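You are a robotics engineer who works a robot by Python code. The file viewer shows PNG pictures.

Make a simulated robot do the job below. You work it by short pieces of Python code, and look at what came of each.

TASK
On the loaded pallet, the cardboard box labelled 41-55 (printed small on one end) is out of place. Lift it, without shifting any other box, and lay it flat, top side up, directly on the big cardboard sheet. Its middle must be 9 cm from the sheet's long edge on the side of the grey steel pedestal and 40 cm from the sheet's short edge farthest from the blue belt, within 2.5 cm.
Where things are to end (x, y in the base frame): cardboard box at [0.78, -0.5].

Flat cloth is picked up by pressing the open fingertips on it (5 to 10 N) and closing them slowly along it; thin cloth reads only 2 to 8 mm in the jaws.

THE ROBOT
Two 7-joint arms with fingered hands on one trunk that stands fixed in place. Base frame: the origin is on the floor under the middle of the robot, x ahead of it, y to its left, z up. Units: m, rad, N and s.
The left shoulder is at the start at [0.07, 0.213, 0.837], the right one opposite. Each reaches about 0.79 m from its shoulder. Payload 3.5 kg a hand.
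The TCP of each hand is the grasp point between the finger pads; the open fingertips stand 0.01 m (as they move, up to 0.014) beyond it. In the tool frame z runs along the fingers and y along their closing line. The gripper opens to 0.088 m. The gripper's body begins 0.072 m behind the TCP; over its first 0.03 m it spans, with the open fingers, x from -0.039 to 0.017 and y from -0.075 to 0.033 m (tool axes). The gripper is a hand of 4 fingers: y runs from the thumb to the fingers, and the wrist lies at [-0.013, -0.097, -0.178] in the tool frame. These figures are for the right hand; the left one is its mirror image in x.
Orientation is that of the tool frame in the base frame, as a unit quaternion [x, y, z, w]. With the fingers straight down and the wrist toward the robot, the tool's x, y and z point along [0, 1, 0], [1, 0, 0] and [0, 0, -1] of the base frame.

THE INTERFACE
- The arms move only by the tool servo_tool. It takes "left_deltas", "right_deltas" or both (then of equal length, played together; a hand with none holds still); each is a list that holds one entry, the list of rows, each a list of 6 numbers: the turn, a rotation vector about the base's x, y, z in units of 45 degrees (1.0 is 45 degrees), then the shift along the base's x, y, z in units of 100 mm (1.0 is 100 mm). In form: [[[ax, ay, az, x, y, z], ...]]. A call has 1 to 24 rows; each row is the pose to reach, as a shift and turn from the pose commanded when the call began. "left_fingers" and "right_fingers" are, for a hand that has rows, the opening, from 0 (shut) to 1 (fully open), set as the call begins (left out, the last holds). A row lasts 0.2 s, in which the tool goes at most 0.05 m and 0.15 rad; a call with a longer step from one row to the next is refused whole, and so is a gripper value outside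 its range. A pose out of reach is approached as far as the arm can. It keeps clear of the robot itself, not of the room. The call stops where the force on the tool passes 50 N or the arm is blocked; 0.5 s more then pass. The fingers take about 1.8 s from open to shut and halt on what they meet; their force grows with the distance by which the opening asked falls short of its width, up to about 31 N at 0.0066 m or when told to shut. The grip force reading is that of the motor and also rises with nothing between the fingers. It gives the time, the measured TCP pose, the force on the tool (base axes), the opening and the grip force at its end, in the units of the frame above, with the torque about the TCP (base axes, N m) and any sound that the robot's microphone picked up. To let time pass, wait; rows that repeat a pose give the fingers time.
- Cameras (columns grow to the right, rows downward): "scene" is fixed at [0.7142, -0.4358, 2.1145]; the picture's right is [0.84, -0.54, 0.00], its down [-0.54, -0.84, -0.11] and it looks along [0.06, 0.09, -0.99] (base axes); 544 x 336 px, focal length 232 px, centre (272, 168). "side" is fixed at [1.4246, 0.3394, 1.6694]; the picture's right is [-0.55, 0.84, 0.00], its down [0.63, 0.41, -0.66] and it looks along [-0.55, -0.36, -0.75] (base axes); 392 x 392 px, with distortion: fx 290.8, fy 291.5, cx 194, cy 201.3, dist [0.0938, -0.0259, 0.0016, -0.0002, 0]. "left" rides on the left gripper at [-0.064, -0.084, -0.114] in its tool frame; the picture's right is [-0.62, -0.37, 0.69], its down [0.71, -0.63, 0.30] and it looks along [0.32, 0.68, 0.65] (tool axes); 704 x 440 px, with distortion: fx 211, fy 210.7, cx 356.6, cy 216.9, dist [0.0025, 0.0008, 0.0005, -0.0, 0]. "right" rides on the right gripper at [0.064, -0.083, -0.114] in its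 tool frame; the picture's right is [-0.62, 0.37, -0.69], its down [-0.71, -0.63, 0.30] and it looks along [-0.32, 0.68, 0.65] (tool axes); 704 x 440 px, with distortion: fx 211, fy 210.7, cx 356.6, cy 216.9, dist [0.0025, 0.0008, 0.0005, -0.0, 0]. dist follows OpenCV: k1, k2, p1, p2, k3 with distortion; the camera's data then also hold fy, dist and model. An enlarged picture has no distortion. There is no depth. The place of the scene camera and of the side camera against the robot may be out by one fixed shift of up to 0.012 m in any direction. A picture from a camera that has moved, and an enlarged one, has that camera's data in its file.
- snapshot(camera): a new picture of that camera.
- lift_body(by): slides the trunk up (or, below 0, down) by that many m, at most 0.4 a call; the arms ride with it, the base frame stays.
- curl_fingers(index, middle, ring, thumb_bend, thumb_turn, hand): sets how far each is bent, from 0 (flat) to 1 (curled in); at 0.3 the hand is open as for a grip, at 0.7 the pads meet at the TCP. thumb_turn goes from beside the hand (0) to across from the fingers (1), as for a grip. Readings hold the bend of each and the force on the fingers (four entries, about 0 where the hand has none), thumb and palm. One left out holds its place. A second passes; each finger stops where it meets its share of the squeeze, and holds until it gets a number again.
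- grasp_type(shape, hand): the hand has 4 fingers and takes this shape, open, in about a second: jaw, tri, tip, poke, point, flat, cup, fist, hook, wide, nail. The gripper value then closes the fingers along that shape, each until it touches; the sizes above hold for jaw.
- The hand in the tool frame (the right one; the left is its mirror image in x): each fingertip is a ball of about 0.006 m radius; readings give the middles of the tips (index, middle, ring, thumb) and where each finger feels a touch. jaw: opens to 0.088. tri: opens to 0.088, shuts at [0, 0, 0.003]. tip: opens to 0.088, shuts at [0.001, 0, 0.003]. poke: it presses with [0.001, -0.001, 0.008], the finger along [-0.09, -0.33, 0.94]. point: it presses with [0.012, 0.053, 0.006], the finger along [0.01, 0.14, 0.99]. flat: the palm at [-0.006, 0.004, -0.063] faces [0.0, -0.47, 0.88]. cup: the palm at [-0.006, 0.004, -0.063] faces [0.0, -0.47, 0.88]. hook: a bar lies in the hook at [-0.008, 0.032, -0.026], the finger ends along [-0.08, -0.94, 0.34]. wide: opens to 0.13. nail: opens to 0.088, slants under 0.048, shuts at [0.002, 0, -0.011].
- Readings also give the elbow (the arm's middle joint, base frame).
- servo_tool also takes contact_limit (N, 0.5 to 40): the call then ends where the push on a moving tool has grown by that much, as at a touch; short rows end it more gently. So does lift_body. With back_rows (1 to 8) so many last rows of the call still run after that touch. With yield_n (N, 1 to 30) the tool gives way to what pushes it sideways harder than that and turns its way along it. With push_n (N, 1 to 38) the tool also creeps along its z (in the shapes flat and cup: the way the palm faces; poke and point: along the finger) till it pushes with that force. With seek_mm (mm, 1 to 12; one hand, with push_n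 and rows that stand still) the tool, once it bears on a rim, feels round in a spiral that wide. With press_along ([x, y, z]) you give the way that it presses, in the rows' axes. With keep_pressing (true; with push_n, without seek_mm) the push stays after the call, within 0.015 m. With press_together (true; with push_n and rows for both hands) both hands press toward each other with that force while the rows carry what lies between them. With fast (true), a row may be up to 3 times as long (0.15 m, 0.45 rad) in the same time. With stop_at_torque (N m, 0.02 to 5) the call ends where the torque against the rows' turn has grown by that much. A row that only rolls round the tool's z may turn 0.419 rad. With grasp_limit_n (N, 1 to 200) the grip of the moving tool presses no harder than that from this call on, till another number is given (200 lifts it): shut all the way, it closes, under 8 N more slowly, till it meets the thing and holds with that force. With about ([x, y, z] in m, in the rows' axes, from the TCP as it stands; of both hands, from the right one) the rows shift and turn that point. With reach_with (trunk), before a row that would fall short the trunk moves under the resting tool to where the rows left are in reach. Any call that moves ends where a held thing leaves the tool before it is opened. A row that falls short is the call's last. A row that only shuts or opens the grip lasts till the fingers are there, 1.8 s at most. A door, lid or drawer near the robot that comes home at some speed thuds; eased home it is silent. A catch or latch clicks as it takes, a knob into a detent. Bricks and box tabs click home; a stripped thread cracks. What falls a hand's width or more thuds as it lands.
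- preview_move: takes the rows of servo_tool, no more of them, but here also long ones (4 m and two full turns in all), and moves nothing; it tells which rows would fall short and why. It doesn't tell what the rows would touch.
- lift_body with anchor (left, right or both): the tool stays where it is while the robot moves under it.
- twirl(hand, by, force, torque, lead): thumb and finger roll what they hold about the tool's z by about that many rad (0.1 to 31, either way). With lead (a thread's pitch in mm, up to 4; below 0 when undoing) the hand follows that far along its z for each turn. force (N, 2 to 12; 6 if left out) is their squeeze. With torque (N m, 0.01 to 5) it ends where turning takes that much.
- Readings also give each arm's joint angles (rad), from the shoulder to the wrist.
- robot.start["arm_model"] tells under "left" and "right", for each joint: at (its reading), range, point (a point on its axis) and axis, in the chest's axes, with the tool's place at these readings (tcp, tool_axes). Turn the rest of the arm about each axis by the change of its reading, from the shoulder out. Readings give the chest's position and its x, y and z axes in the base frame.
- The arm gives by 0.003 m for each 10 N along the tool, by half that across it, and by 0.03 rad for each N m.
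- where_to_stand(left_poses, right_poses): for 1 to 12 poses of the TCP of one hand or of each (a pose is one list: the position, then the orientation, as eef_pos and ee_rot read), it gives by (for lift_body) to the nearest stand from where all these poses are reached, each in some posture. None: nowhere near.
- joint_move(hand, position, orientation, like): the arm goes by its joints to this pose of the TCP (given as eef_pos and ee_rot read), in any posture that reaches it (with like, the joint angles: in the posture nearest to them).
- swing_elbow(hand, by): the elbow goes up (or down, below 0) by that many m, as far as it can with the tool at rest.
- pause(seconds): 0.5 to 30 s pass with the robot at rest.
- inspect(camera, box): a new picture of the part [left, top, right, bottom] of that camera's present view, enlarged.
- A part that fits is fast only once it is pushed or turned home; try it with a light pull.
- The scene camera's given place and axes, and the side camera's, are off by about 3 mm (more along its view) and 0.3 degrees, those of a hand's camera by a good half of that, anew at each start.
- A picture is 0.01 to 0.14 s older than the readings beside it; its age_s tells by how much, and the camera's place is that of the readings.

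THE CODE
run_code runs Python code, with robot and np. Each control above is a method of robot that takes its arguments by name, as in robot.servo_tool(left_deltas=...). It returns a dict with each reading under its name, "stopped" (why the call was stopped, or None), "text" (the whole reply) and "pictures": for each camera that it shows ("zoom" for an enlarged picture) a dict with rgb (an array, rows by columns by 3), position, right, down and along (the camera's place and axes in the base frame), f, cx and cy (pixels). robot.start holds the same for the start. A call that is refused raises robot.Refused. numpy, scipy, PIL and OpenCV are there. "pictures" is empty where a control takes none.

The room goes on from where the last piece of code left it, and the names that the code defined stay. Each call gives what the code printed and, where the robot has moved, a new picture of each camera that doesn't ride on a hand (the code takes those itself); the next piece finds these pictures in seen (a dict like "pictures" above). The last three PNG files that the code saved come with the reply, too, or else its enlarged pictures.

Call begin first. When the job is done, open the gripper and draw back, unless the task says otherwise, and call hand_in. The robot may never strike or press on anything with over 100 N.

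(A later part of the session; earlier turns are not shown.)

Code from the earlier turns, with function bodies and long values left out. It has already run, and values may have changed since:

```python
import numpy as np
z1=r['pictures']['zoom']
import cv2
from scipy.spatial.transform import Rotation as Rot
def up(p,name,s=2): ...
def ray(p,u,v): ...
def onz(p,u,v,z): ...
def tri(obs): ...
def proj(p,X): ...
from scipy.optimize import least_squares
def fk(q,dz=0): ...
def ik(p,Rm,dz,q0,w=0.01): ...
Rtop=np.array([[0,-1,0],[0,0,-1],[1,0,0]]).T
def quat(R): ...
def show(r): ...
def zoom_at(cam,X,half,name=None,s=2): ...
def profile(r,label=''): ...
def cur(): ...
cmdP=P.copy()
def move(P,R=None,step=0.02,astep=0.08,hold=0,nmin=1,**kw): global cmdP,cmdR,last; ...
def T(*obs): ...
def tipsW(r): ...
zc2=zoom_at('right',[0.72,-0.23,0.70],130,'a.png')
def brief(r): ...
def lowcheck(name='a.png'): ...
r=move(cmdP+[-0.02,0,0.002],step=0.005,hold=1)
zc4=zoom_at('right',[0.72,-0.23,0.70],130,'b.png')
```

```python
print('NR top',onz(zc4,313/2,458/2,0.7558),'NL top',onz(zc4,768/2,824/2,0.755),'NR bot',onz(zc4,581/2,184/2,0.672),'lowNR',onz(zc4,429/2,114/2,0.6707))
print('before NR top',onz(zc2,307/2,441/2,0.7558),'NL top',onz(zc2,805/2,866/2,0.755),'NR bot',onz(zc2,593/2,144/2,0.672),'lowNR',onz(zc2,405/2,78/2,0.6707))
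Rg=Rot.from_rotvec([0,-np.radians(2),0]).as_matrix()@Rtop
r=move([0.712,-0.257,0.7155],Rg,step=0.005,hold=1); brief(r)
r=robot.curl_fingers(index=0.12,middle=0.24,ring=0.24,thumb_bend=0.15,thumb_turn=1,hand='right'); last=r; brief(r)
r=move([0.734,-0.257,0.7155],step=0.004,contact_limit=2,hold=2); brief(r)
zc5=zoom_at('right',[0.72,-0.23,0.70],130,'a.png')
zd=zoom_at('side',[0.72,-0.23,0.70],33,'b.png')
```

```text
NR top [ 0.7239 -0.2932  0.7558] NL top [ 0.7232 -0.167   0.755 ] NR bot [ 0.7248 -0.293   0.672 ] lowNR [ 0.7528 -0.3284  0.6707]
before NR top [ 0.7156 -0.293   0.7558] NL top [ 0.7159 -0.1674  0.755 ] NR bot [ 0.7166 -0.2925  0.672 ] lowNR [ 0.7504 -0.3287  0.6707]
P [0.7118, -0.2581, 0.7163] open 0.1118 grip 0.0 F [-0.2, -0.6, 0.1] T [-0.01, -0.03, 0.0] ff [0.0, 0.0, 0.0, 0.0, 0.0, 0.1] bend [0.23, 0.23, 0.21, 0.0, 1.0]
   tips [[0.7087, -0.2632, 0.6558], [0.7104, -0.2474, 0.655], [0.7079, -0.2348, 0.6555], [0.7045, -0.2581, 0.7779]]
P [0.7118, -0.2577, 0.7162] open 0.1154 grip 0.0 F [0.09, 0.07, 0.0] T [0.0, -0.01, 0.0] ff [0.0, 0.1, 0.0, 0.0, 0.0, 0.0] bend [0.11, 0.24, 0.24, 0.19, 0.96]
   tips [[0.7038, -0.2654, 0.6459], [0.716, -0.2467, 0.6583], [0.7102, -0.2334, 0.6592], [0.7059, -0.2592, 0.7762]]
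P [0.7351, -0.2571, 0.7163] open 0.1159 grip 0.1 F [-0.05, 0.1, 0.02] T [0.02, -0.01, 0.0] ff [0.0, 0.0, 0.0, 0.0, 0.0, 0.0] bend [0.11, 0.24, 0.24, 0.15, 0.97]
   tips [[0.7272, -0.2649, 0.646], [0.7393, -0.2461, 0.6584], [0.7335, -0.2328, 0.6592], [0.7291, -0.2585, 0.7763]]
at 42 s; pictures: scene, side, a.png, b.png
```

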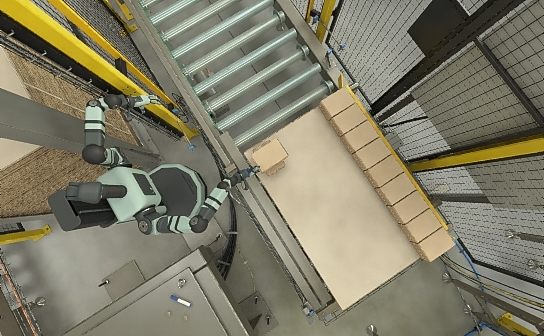

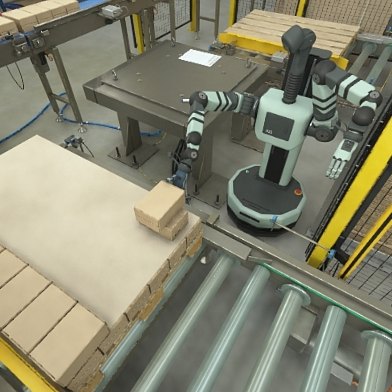

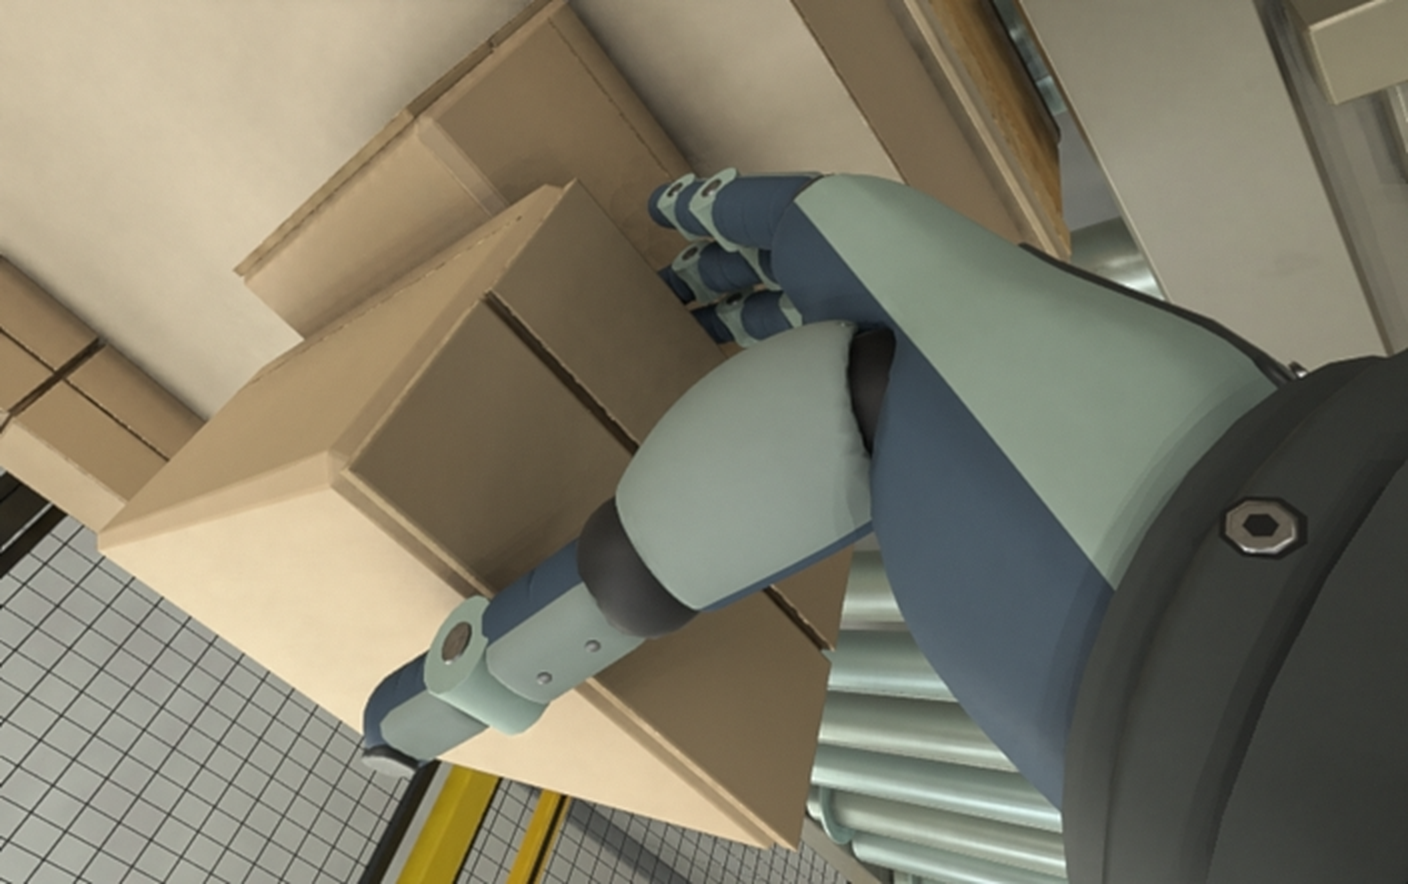

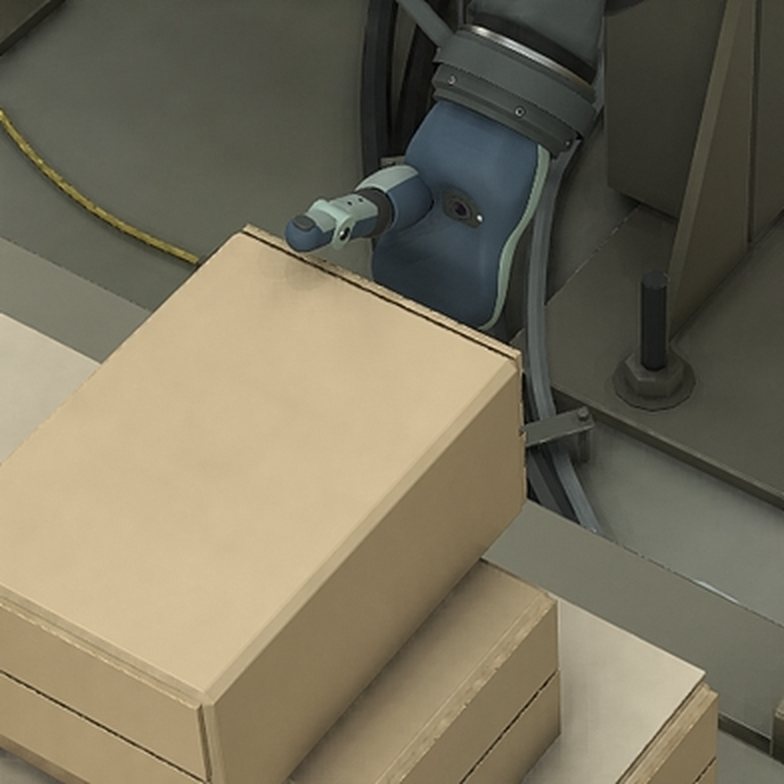

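```python
def curl(**kw):
    global last
    last=robot.curl_fingers(hand='right',**kw); brief(last); print('   tool tips',last['right_fingertips']); return last
r=curl(middle=0.28,ring=0.28,thumb_bend=0.30)
r=curl(middle=0.31,ring=0.31,thumb_bend=0.34)
zc5=zoom_at('right',[0.72,-0.23,0.70],130,'a.png')
zd=zoom_at('side',[0.72,-0.23,0.70],33,'b.png')
```

```text
P [0.7348, -0.2568, 0.7181] open 0.1004 grip 2.1 F [-0.22, -0.06, 1.42] T [-0.02, 0.05, -0.01] ff [0.1, 0.0, 0.0, 0.0, 4.1, 0.0] bend [0.11, 0.28, 0.28, 0.33, 0.98]
   tips [[0.727, -0.2646, 0.6478], [0.74, -0.2474, 0.6654], [0.736, -0.2333, 0.6657], [0.7346, -0.2584, 0.7635]]
   * right_touch [None, None, None, [0.0009, -0.0392, -0.0087]]
   tool tips [[0.0081, 0.0699, -0.0104], [-0.0091, 0.0529, 0.0033], [-0.0232, 0.0525, -0.0007], [0.0014, -0.0454, 0.0015]]
P [0.7341, -0.2569, 0.719] open 0.0973 grip 13.6 F [0.7, 0.28, 4.06] T [-0.02, -0.15, -0.02] ff [0.0, 6.4, 4.9, 0.0, 16.2, 0.0] bend [0.11, 0.3, 0.3, 0.36, 0.97]
   tips [[0.7266, -0.2646, 0.6487], [0.74, -0.2481, 0.6695], [0.7358, -0.2321, 0.6692], [0.7358, -0.2579, 0.7599]]
   * right_touch [None, [-0.0091, 0.0467, 0.0025], [-0.0242, 0.0466, -0.0002], [0.0004, -0.0386, 0.0]]
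   tool tips [[0.0081, 0.0699, -0.0104], [-0.0086, 0.0497, 0.0039], [-0.0246, 0.0499, -0.0004], [0.0008, -0.0408, 0.0034]]
at 45 s; pictures: scene, side, a.png, b.png
```

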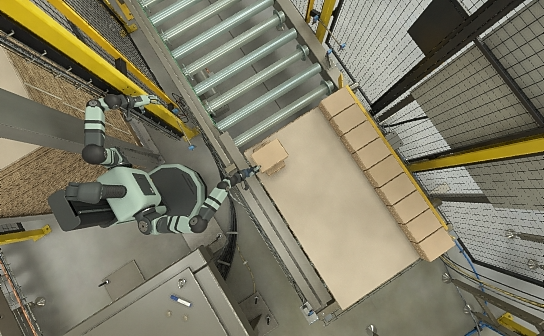

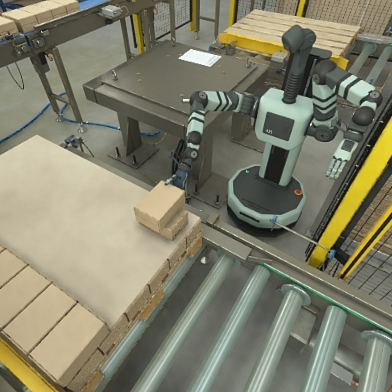

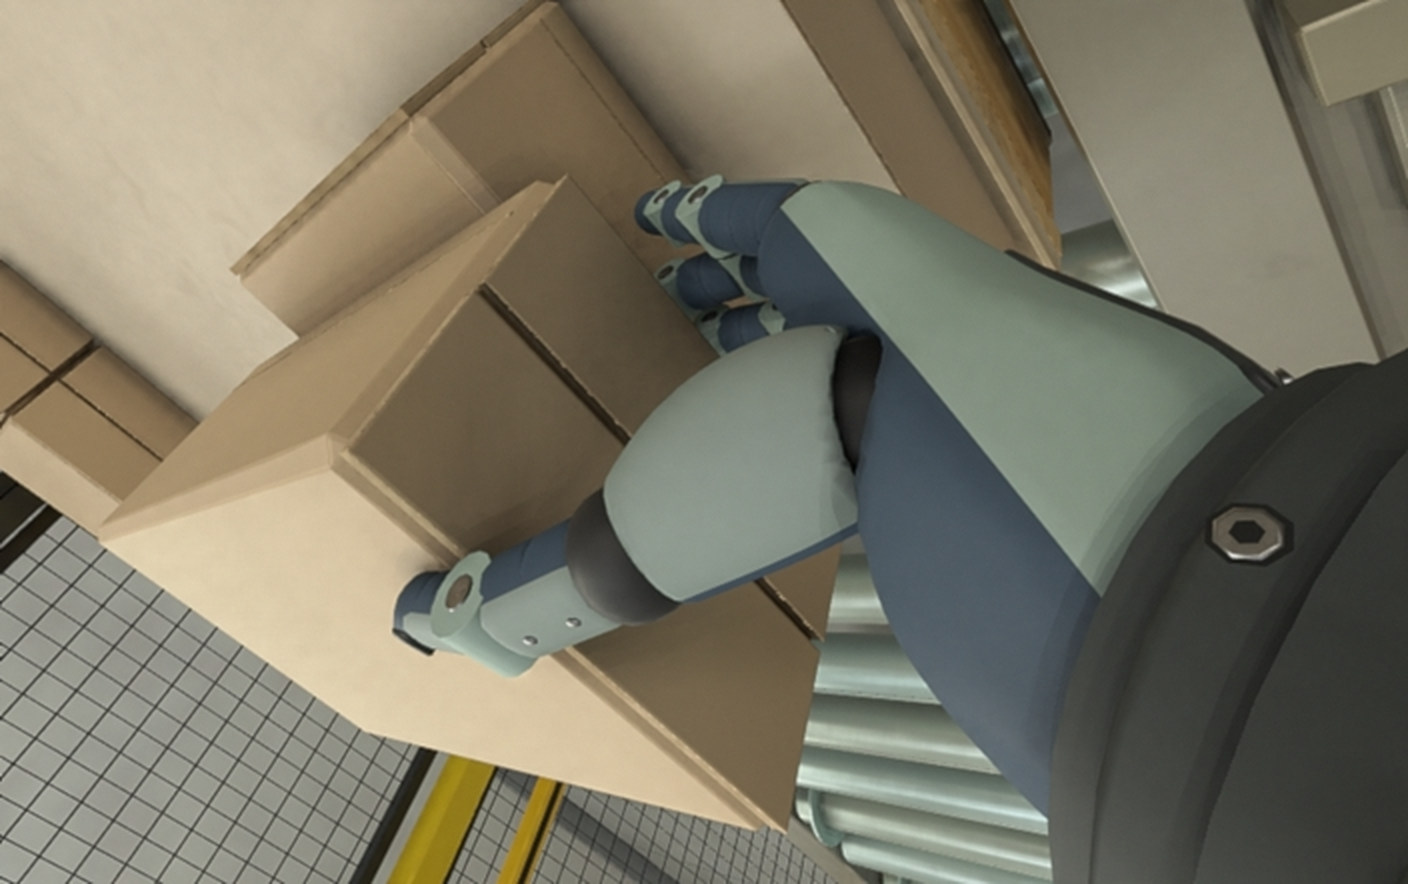

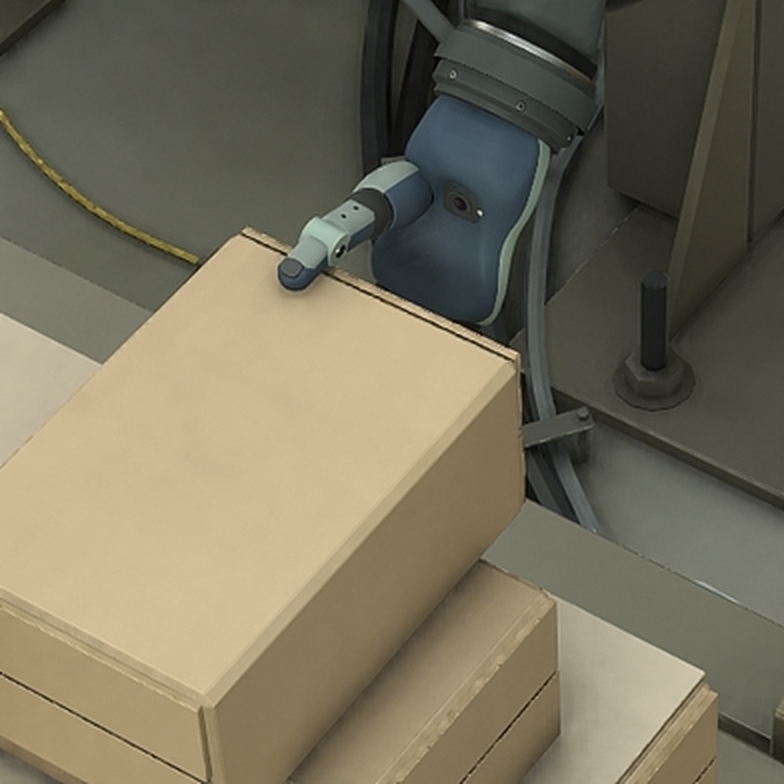

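```python
r=curl(middle=0.45,ring=0.45,thumb_bend=0.5)
last=robot.pause(seconds=1.0); brief(last); print(last['right_fingertips'])
lowcheck(None)
zc6=zoom_at('right',[0.72,-0.23,0.70],130,'a.png')
zd=zoom_at('side',[0.72,-0.23,0.70],33,'b.png')
```

```text
P [0.734, -0.2575, 0.7187] open 0.0978 grip 16.8 F [0.41, -0.98, 4.62] T [0.3, -0.02, 0.03] ff [0.0, 8.2, 6.0, 0.0, 19.0, 0.1] bend [0.11, 0.3, 0.31, 0.41, 1.0]
   tips [[0.7266, -0.2649, 0.6483], [0.7385, -0.2466, 0.6691], [0.7346, -0.2322, 0.6691], [0.7342, -0.2551, 0.7596]]
   * right_touch [None, [-0.0117, 0.0476, 0.0026], [-0.0251, 0.0464, -0.0017], [-0.0038, -0.0373, -0.001]]
   tool tips [[0.0081, 0.0699, -0.0104], [-0.0105, 0.0498, 0.0023], [-0.0248, 0.0498, -0.0017], [-0.0028, -0.0408, 0.0019]]
P [0.7341, -0.257, 0.7186] open 0.0979 grip 16.4 F [0.0, -2.16, 5.19] T [0.3, -0.02, 0.01] ff [0.1, 8.0, 5.7, 0.0, 19.3, 0.0] bend [0.11, 0.3, 0.31, 0.41, 1.0]
   tips [[0.7265, -0.2644, 0.6483], [0.7384, -0.246, 0.669], [0.7344, -0.2317, 0.669], [0.734, -0.2522, 0.7599]]
   * right_touch [None, [-0.0112, 0.0468, 0.0018], [-0.0255, 0.0466, -0.0008], [-0.0039, -0.0389, -0.0014]]
[[0.0081, 0.0699, -0.0104], [-0.0105, 0.0498, 0.0023], [-0.0248, 0.0498, -0.0017], [-0.0052, -0.0412, 0.0015]]
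label56 -1.24 2.75 0.909 shift [0.0035 0.0009 0.    ]
layer 0.13 0.29 0.951 shift [0.0002 0.0003 0.    ]
at 47 s; pictures: scene, side, a.png, b.png
```

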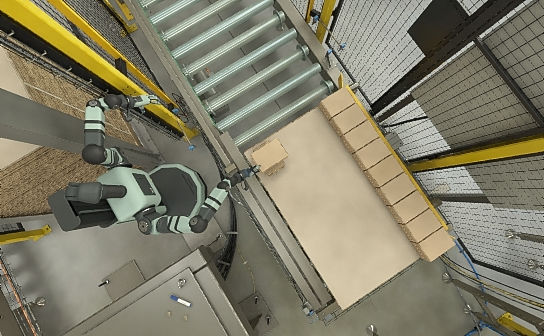

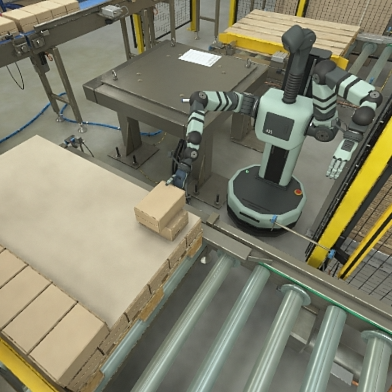

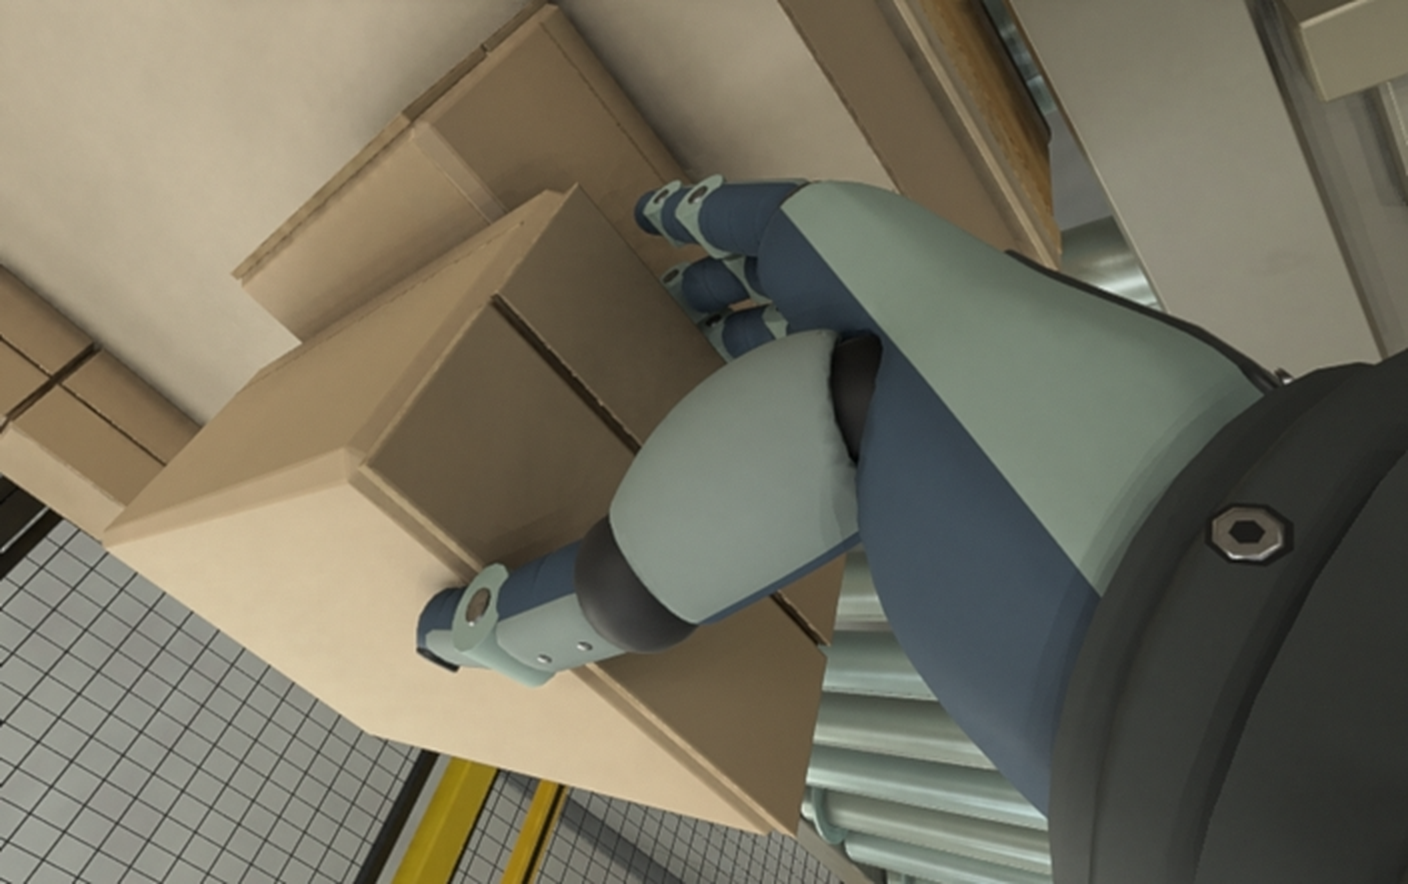

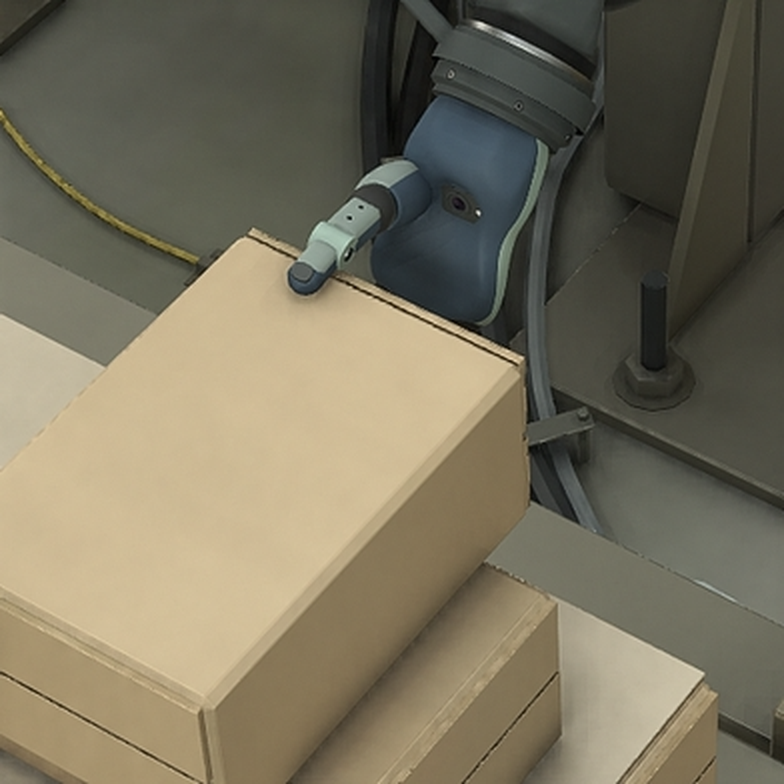

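```python
def Rp(deg): return Rot.from_rotvec([0,-np.radians(deg),0]).as_matrix()@Rtop
r=move([0.734,-0.2565,0.7225],Rp(3),step=0.003,hold=2); brief(r); print(r['right_fingertips'],r['right_ee_rot'])
r=move([0.734,-0.2565,0.7265],Rp(6),step=0.002,hold=2); brief(r); print(r['right_fingertips'],r['right_ee_rot'])
lowcheck(None)
zc7=zoom_at('right',[0.72,-0.23,0.70],130,'a.png')
zd=zoom_at('side',[0.80,-0.23,0.70],45,'b.png')
```

```text
P [0.7337, -0.2559, 0.7203] open 0.0968 grip 15.1 F [0.1, -1.2, -2.0] T [0.24, 0.15, 0.02] ff [0.0, 9.7, 7.7, 0.1, 14.0, 0.0] bend [0.11, 0.3, 0.3, 0.41, 1.0]
   tips [[0.7267, -0.2636, 0.6499], [0.7381, -0.2447, 0.6689], [0.7352, -0.2304, 0.6698], [0.7336, -0.2521, 0.7602]]
   * right_touch [None, [-0.0108, 0.0484, 0.0018], [-0.0253, 0.0485, -0.0013], [-0.0043, -0.0373, -0.0008]]
[[0.0081, 0.0699, -0.0104], [-0.0109, 0.0516, 0.0019], [-0.0252, 0.0507, -0.001], [-0.004, -0.0398, 0.0018]] [-0.486, 0.49, -0.511, 0.513]
P [0.733, -0.2559, 0.7236] open 0.0958 grip 15.9 F [-0.4, -0.54, -5.48] T [0.08, 0.57, 0.06] ff [0.1, 10.4, 8.7, 0.0, 13.0, 0.0] bend [0.11, 0.29, 0.28, 0.42, 1.0]
   tips [[0.7286, -0.2635, 0.653], [0.7391, -0.2445, 0.6711], [0.7362, -0.2307, 0.6711], [0.7308, -0.2491, 0.7627]]
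   * right_touch [None, [-0.0118, 0.0492, 0.0018], [-0.0249, 0.0504, -0.0019], [-0.0066, -0.0359, 0.0006]]
[[0.0081, 0.0699, -0.0104], [-0.011, 0.0529, 0.0017], [-0.0248, 0.0528, -0.0011], [-0.0071, -0.0391, 0.0011]] [-0.478, 0.479, -0.517, 0.524]
label56 -1.16 2.86 0.918 shift [0.0036 0.0011 0.    ]
layer 0.13 0.27 0.948 shift [0.0002 0.0003 0.    ]
at 49 s; pictures: scene, side, a.png, b.png
```

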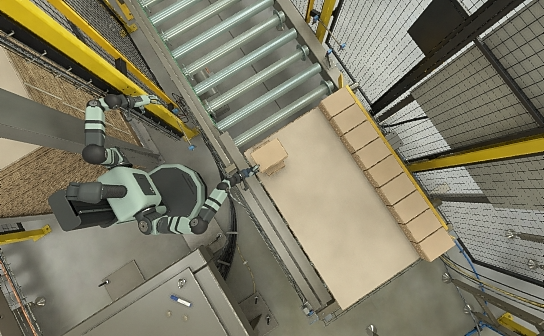

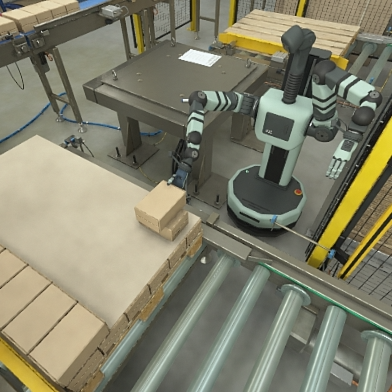

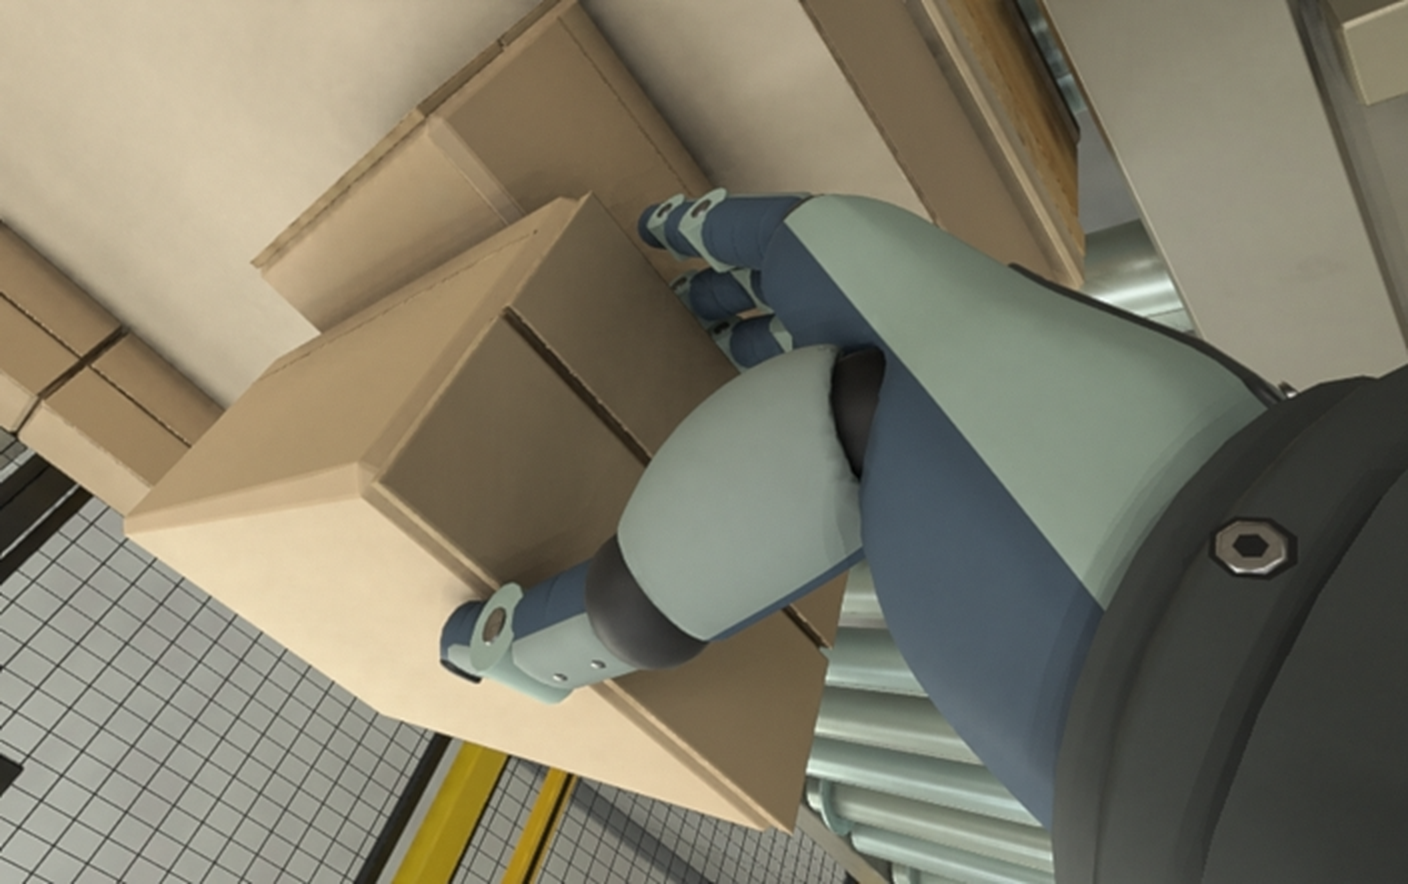

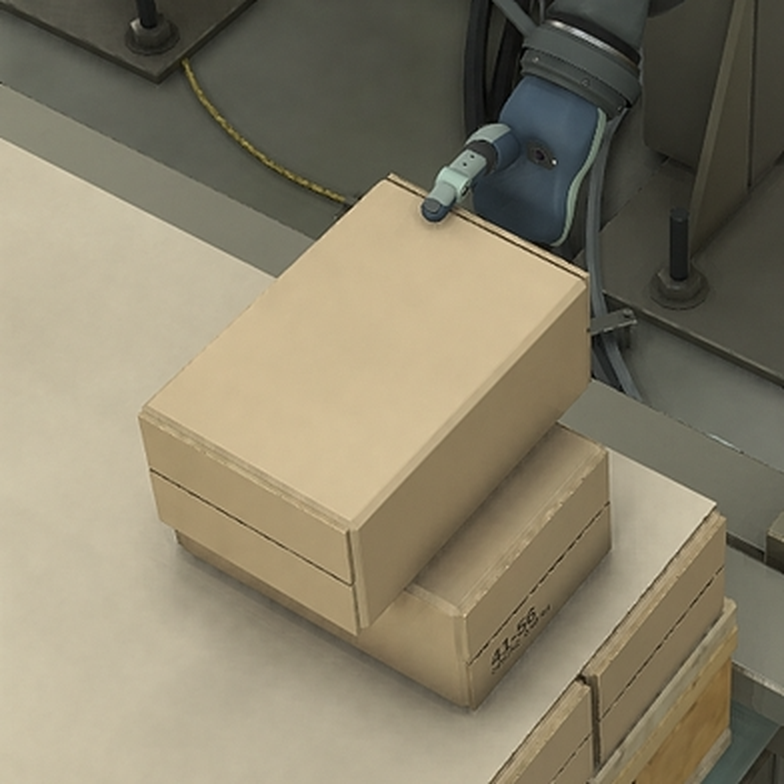

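```python
Lb,Wb,Hb=0.188,0.125,0.084
corn={'NRt':(0,-Wb/2,Hb/2),'NLt':(0,Wb/2,Hb/2),'NRb':(0,-Wb/2,-Hb/2),'FRt':(Lb,-Wb/2,Hb/2),'FLt':(Lb,Wb/2,Hb/2),'sR':(0,-Wb/2,0),'sL':(0,Wb/2,0),'FRb':(Lb,-Wb/2,-Hb/2),'NLb':(0,Wb/2,-Hb/2)}
def boxpose(z,pts,x0=(0.72,-0.23,0.714)):
    def f(x):
        R=Rot.from_rotvec(x[3:]).as_matrix()
        return np.concatenate([proj(z,x[:3]+R@np.array(corn[k]))*2-np.array(v) for k,v in pts.items()])
    s=least_squares(f,np.r_[x0,0,0,0]); print('face centre',s.x[:3],'rot deg',np.degrees(s.x[3:]).round(1),'rms',np.sqrt((s.fun**2).mean()).round(1)); return s.x
boxpose(zc2,dict(NRt=(307,441),NLt=(805,866),NRb=(593,144),FRt=(113,517),sR=(480,261),sL=(853,660)))
boxpose(zc5,dict(NRt=(343,453),NLt=(786,831),NRb=(567,175),FRt=(100,541),sR=(480,286),sL=(822,642),FLt=(367,731)))
boxpose(zc6,dict(NRt=(366,465),NLt=(797,836),NRb=(578,183),FRt=(103,543),sR=(494,297),sL=(828,647),FLt=(369,734)))
boxpose(zc7,dict(NRt=(378,483),NLt=(794,833),NRb=(590,192),FRt=(124,530),sR=(507,309),sL=(828,650),FLt=(380,713)))
```

```text
face centre [ 0.7164 -0.2303  0.7134] rot deg [-0.2 -0.3 -0.1] rms 1.5
face centre [ 0.7238 -0.2316  0.7128] rot deg [-0.3 -0.3  0.8] rms 2.1
face centre [ 0.7236 -0.2286  0.7123] rot deg [-0.2 -0.3 -0. ] rms 2.0
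face centre [ 0.7225 -0.2256  0.7135] rot deg [-1.4 -0.4 -0.9] rms 2.4
at 49 s; pictures: none, as the robot has not moved
```

```python
for i in range(3):
    last=robot.pause(seconds=1.0); brief(last); print('   ',last['time'],last['right_fingertips'],last['right_ee_rot'])
lowcheck(None)
zc8=zoom_at('right',[0.72,-0.23,0.70],130,'a.png')
```

```text
P [0.7331, -0.256, 0.724] open 0.0957 grip 15.7 F [-0.6, 0.25, -6.13] T [0.05, 0.55, 0.09] ff [0.0, 10.3, 8.7, 0.1, 12.7, 0.0] bend [0.11, 0.28, 0.28, 0.42, 1.0]
   tips [[0.7286, -0.2637, 0.6534], [0.7394, -0.2439, 0.6714], [0.7362, -0.2308, 0.6715], [0.7309, -0.2492, 0.7631]]
   * right_touch [None, [-0.0113, 0.0486, 0.0029], [-0.0247, 0.05, -0.0022], [-0.0068, -0.0349, 0.0003]]
    49.9 [[0.0081, 0.0699, -0.0104], [-0.0117, 0.053, 0.002], [-0.0248, 0.0528, -0.0011], [-0.0071, -0.0391, 0.0011]] [-0.479, 0.479, -0.517, 0.524]
P [0.7331, -0.256, 0.7239] open 0.0957 grip 16.0 F [-0.74, 0.32, -6.16] T [0.05, 0.57, 0.06] ff [0.0, 10.4, 8.6, 0.0, 12.9, 0.0] bend [0.11, 0.28, 0.28, 0.42, 1.0]
   tips [[0.7286, -0.2636, 0.6533], [0.7394, -0.2439, 0.6713], [0.7363, -0.2308, 0.6714], [0.7309, -0.2492, 0.763]]
   * right_touch [None, [-0.0109, 0.0497, 0.001], [-0.0246, 0.0494, -0.0021], [-0.0067, -0.0348, 0.0]]
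    50.9 [[0.0081, 0.0699, -0.0104], [-0.0117, 0.053, 0.002], [-0.0248, 0.0528, -0.0011], [-0.0071, -0.0391, 0.0011]] [-0.478, 0.48, -0.518, 0.523]
P [0.7331, -0.256, 0.7239] open 0.0957 grip 15.5 F [-1.0, 0.36, -6.03] T [0.05, 0.58, 0.09] ff [0.0, 10.4, 8.6, 0.0, 12.8, 0.0] bend [0.11, 0.28, 0.28, 0.42, 1.0]
   tips [[0.7286, -0.2635, 0.6533], [0.7394, -0.2438, 0.6714], [0.7362, -0.2307, 0.6714], [0.7309, -0.2493, 0.763]]
   * right_touch [None, [-0.0112, 0.0489, 0.0019], [-0.0256, 0.0495, -0.0022], [-0.0073, -0.0348, -0.0001]]
    51.9 [[0.0081, 0.0699, -0.0104], [-0.0117, 0.053, 0.002], [-0.0248, 0.0528, -0.0011], [-0.0071, -0.0391, 0.0011]] [-0.478, 0.48, -0.517, 0.524]
label56 -1.17 2.84 0.918 shift [0.0036 0.001  0.    ]
layer 0.13 0.28 0.948 shift [0.0002 0.0003 0.    ]
at 52 s; pictures: scene, side, a.png
```

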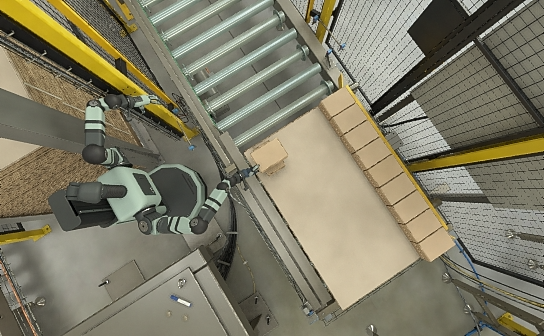

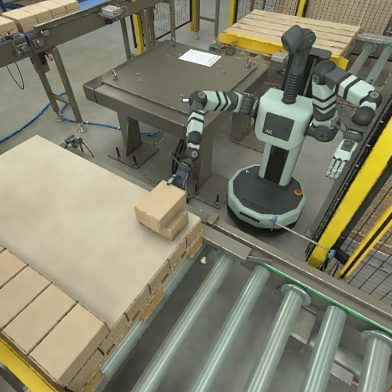

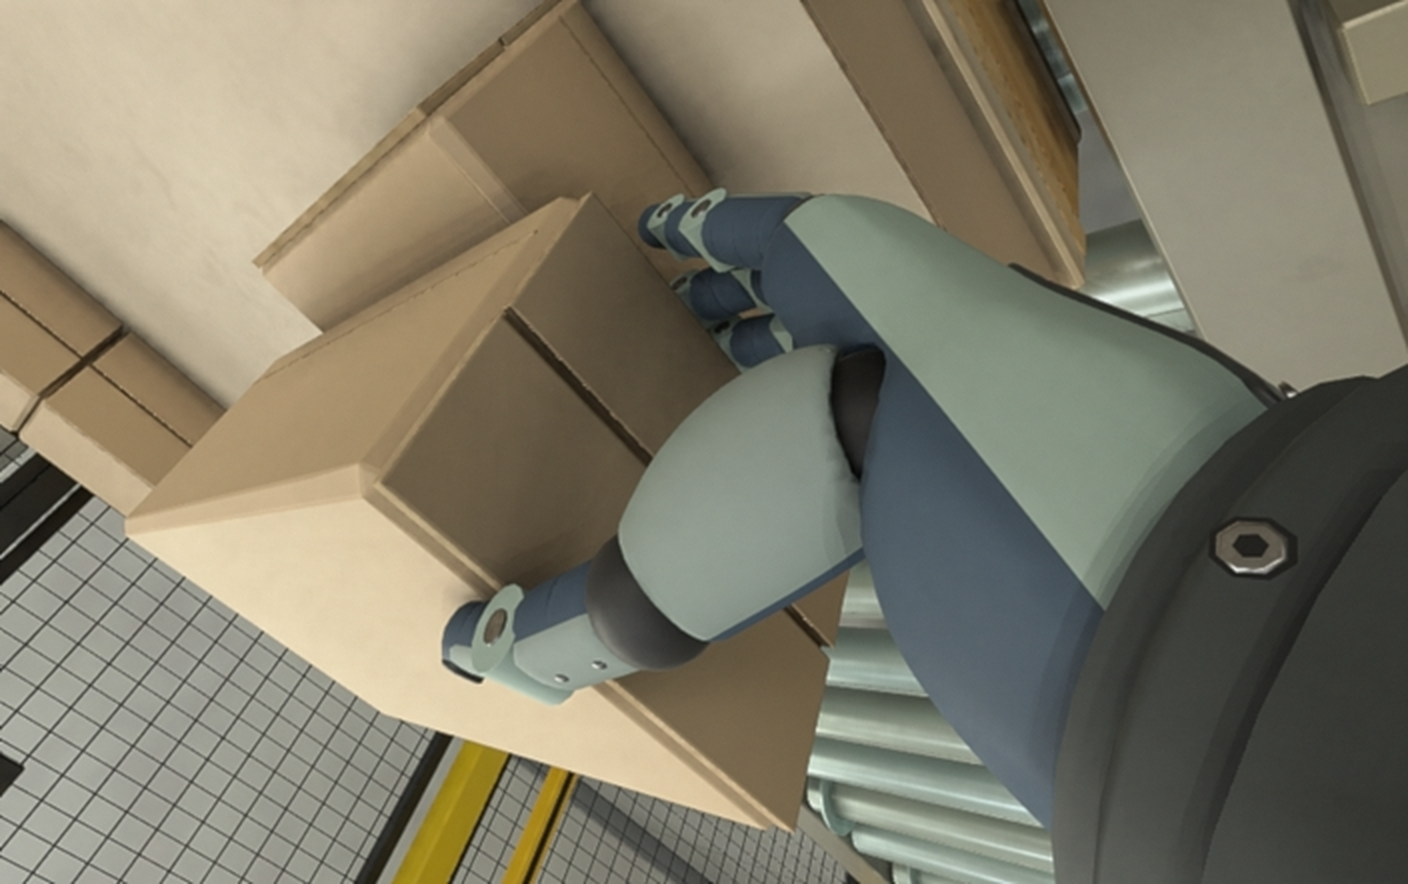

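```python
r=move([0.7345,-0.2565,0.7295],Rp(7),step=0.002,hold=2); brief(r); print(r['right_fingertips'],r['right_ee_rot'])
r=move([0.735,-0.2565,0.7325],Rp(8),step=0.002,hold=2); brief(r); print(r['right_fingertips'],r['right_ee_rot'])
lowcheck(None)
zc9=zoom_at('right',[0.72,-0.23,0.71],130,'a.png')
zd=zoom_at('side',[0.80,-0.23,0.70],45,'b.png')
```

```text
P [0.7339, -0.2574, 0.729] open 0.0933 grip 15.2 F [-0.6, 0.96, -6.88] T [-0.31, 0.39, 0.09] ff [0.0, 10.4, 7.7, 0.0, 11.8, 0.0] bend [0.11, 0.28, 0.29, 0.44, 0.95]
   tips [[0.7311, -0.2659, 0.6584], [0.7404, -0.2478, 0.6757], [0.7383, -0.2333, 0.6775], [0.7309, -0.2609, 0.7665]]
   * right_touch [None, [-0.0099, 0.0501, 0.0024], [-0.0229, 0.0488, -0.0007], [0.0051, -0.0338, 0.0014]]
[[0.0081, 0.0699, -0.0104], [-0.0098, 0.0536, 0.0008], [-0.0243, 0.0516, -0.001], [0.0037, -0.0376, 0.001]] [-0.475, 0.47, -0.526, 0.526]
P [0.7357, -0.2573, 0.7301] open 0.0923 grip 17.0 F [-0.21, 0.66, -8.06] T [-0.29, 0.57, 0.04] ff [0.0, 12.4, 8.8, 0.0, 13.3, 0.0] bend [0.11, 0.27, 0.27, 0.47, 0.98]
   tips [[0.7337, -0.2658, 0.6595], [0.7427, -0.2476, 0.6761], [0.7393, -0.2347, 0.6759], [0.7335, -0.2574, 0.7655]]
   * right_touch [None, [-0.0094, 0.0517, 0.0013], [-0.0224, 0.0513, -0.0009], [0.0005, -0.032, 0.0013]]
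[[0.0081, 0.0699, -0.0104], [-0.0099, 0.0544, 0.0006], [-0.0229, 0.0541, -0.0027], [0.0003, -0.0354, 0.002]] [-0.472, 0.466, -0.528, 0.529]
label56 -1.99 3.04 0.941 shift [0.0042 0.0005 0.    ]
layer 0.12 0.24 0.956 shift [0.0002 0.0003 0.    ]
at 54 s; pictures: scene, side, a.png, b.png
```

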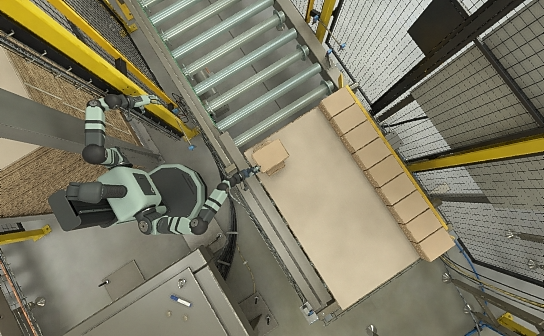

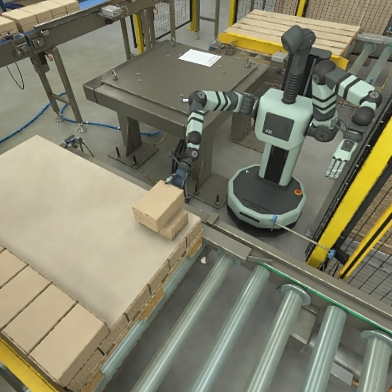

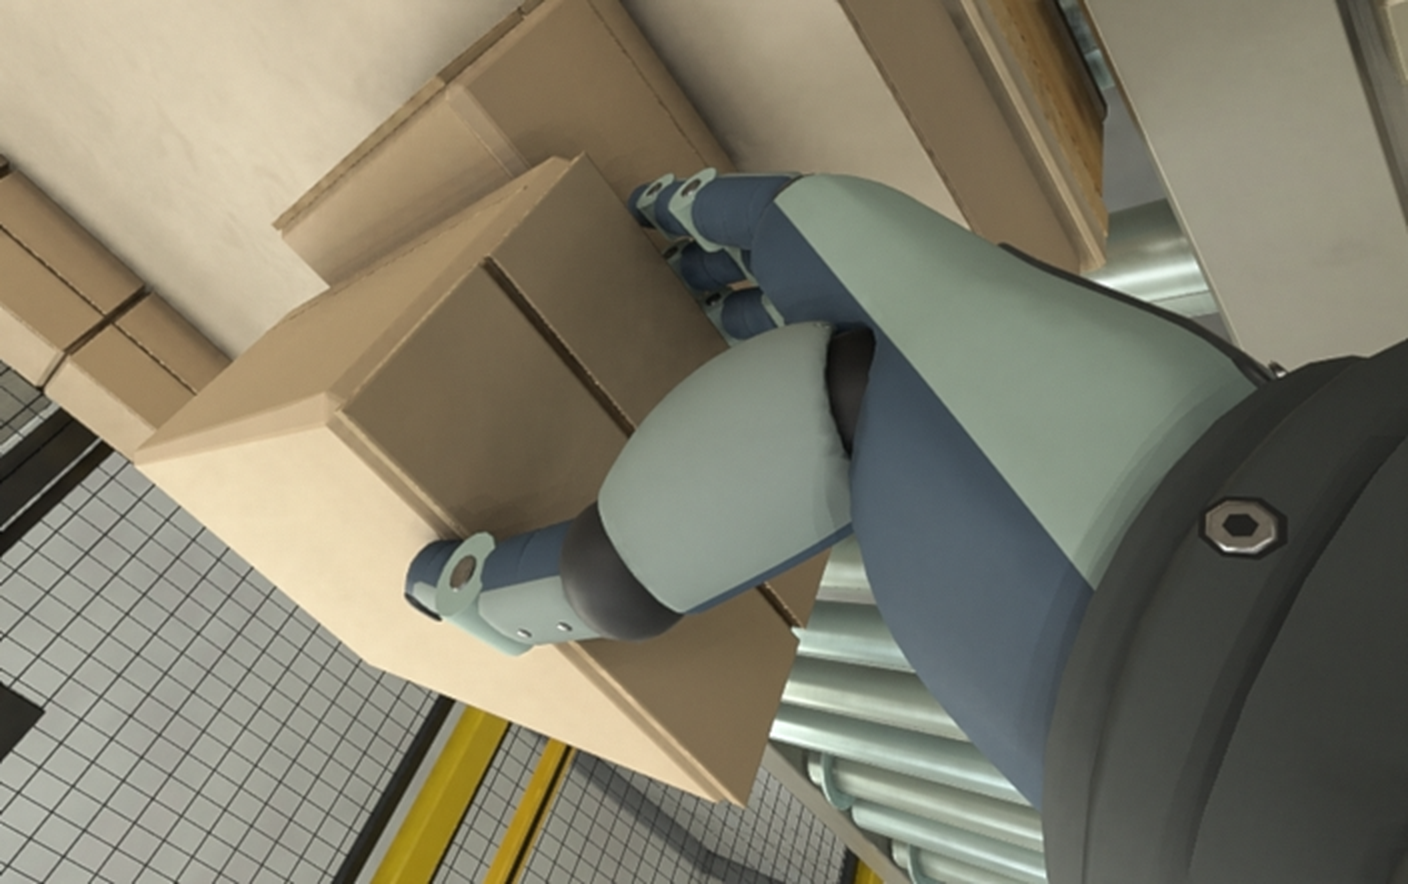

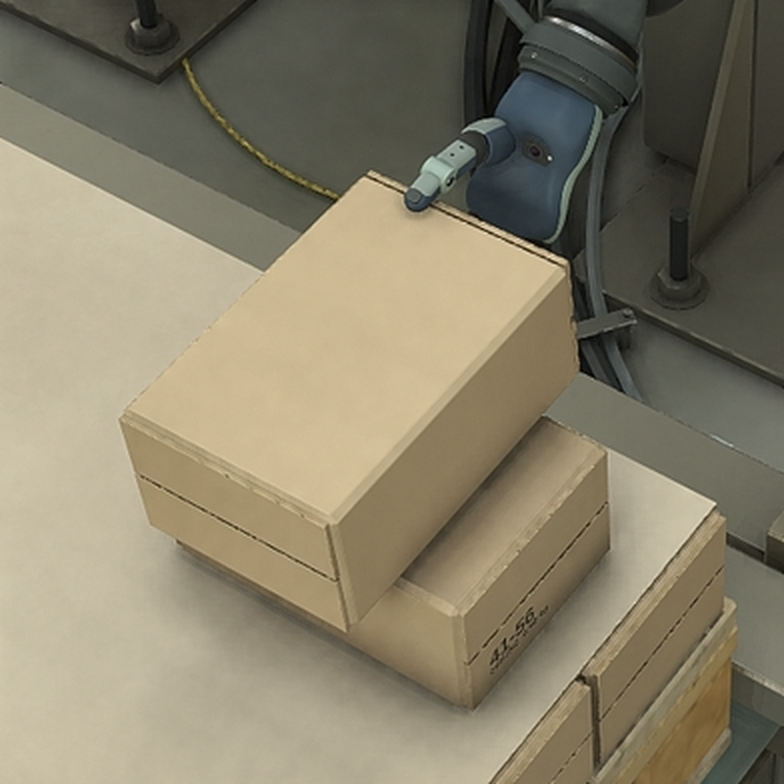

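```python
bp=boxpose(zc9,dict(NRt=(342,411),NLt=(745,807),NRb=(583,152),FRt=(135,459),sR=(486,259),sL=(799,632),FLt=(368,662)))
def inbox(bp,X): return Rot.from_rotvec(bp[3:]).inv().apply(np.array(X)-bp[:3])
print(inbox(bp,tipsW(last)))
Rb=Rot.from_rotvec(bp[3:])
for k in ['NRb','NLb','FRb']: print(k,bp[:3]+Rb.apply(corn[k]))
print(bp[:3]+Rb.apply([0.15,-Wb/2,-Hb/2]),bp[:3]+Rb.apply([0.15,Wb/2,-Hb/2]))
```

```text
face centre [ 0.727  -0.2331  0.7187] rot deg [ 1.8  1.  -0.6] rms 2.1
[[ 0.0081 -0.0344 -0.058 ]
 [ 0.0166 -0.0157 -0.0418]
 [ 0.0131 -0.0028 -0.0424]
 [ 0.0058 -0.0228  0.0477]]
NRb [ 0.7256 -0.2943  0.6748]
NLb [ 0.7269 -0.1693  0.6786]
FRb [ 0.9136 -0.2961  0.6713]
[ 0.8756 -0.2957  0.672 ] [ 0.8769 -0.1708  0.6759]
at 54 s; pictures: none, as the robot has not moved
```

```python
r=move([0.717,-0.2565,0.7335],Rp(8),step=0.002,hold=2); brief(r); print(r['right_fingertips'],r['right_ee_rot'])
lowcheck(None)
zc9=zoom_at('right',[0.705,-0.23,0.71],130,'a.png')
zd=zoom_at('side',[0.80,-0.23,0.70],45,'b.png')
```

```text
P [0.7174, -0.2557, 0.7341] open 0.0915 grip 17.2 F [0.04, 0.31, -8.05] T [-0.26, 0.63, 0.08] ff [0.0, 12.4, 8.7, 0.0, 13.1, 0.1] bend [0.11, 0.26, 0.27, 0.48, 0.97]
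   tips [[0.7163, -0.2639, 0.6634], [0.7255, -0.247, 0.6788], [0.7211, -0.2313, 0.6799], [0.7152, -0.2592, 0.7699]]
   * right_touch [None, [-0.0087, 0.0527, 0.0007], [-0.0234, 0.0507, -0.0023], [0.002, -0.0316, 0.0011]]
[[0.0081, 0.0699, -0.0104], [-0.0088, 0.0559, 0.0007], [-0.0245, 0.0542, -0.0036], [0.0035, -0.0358, 0.0026]] [0.465, -0.466, 0.533, -0.531]
label56 -2.07 1.97 0.911 shift [ 0.0032 -0.0004  0.    ]
layer 0.14 0.29 0.947 shift [0.0002 0.0003 0.    ]
at 57 s; pictures: scene, side, a.png, b.png
```

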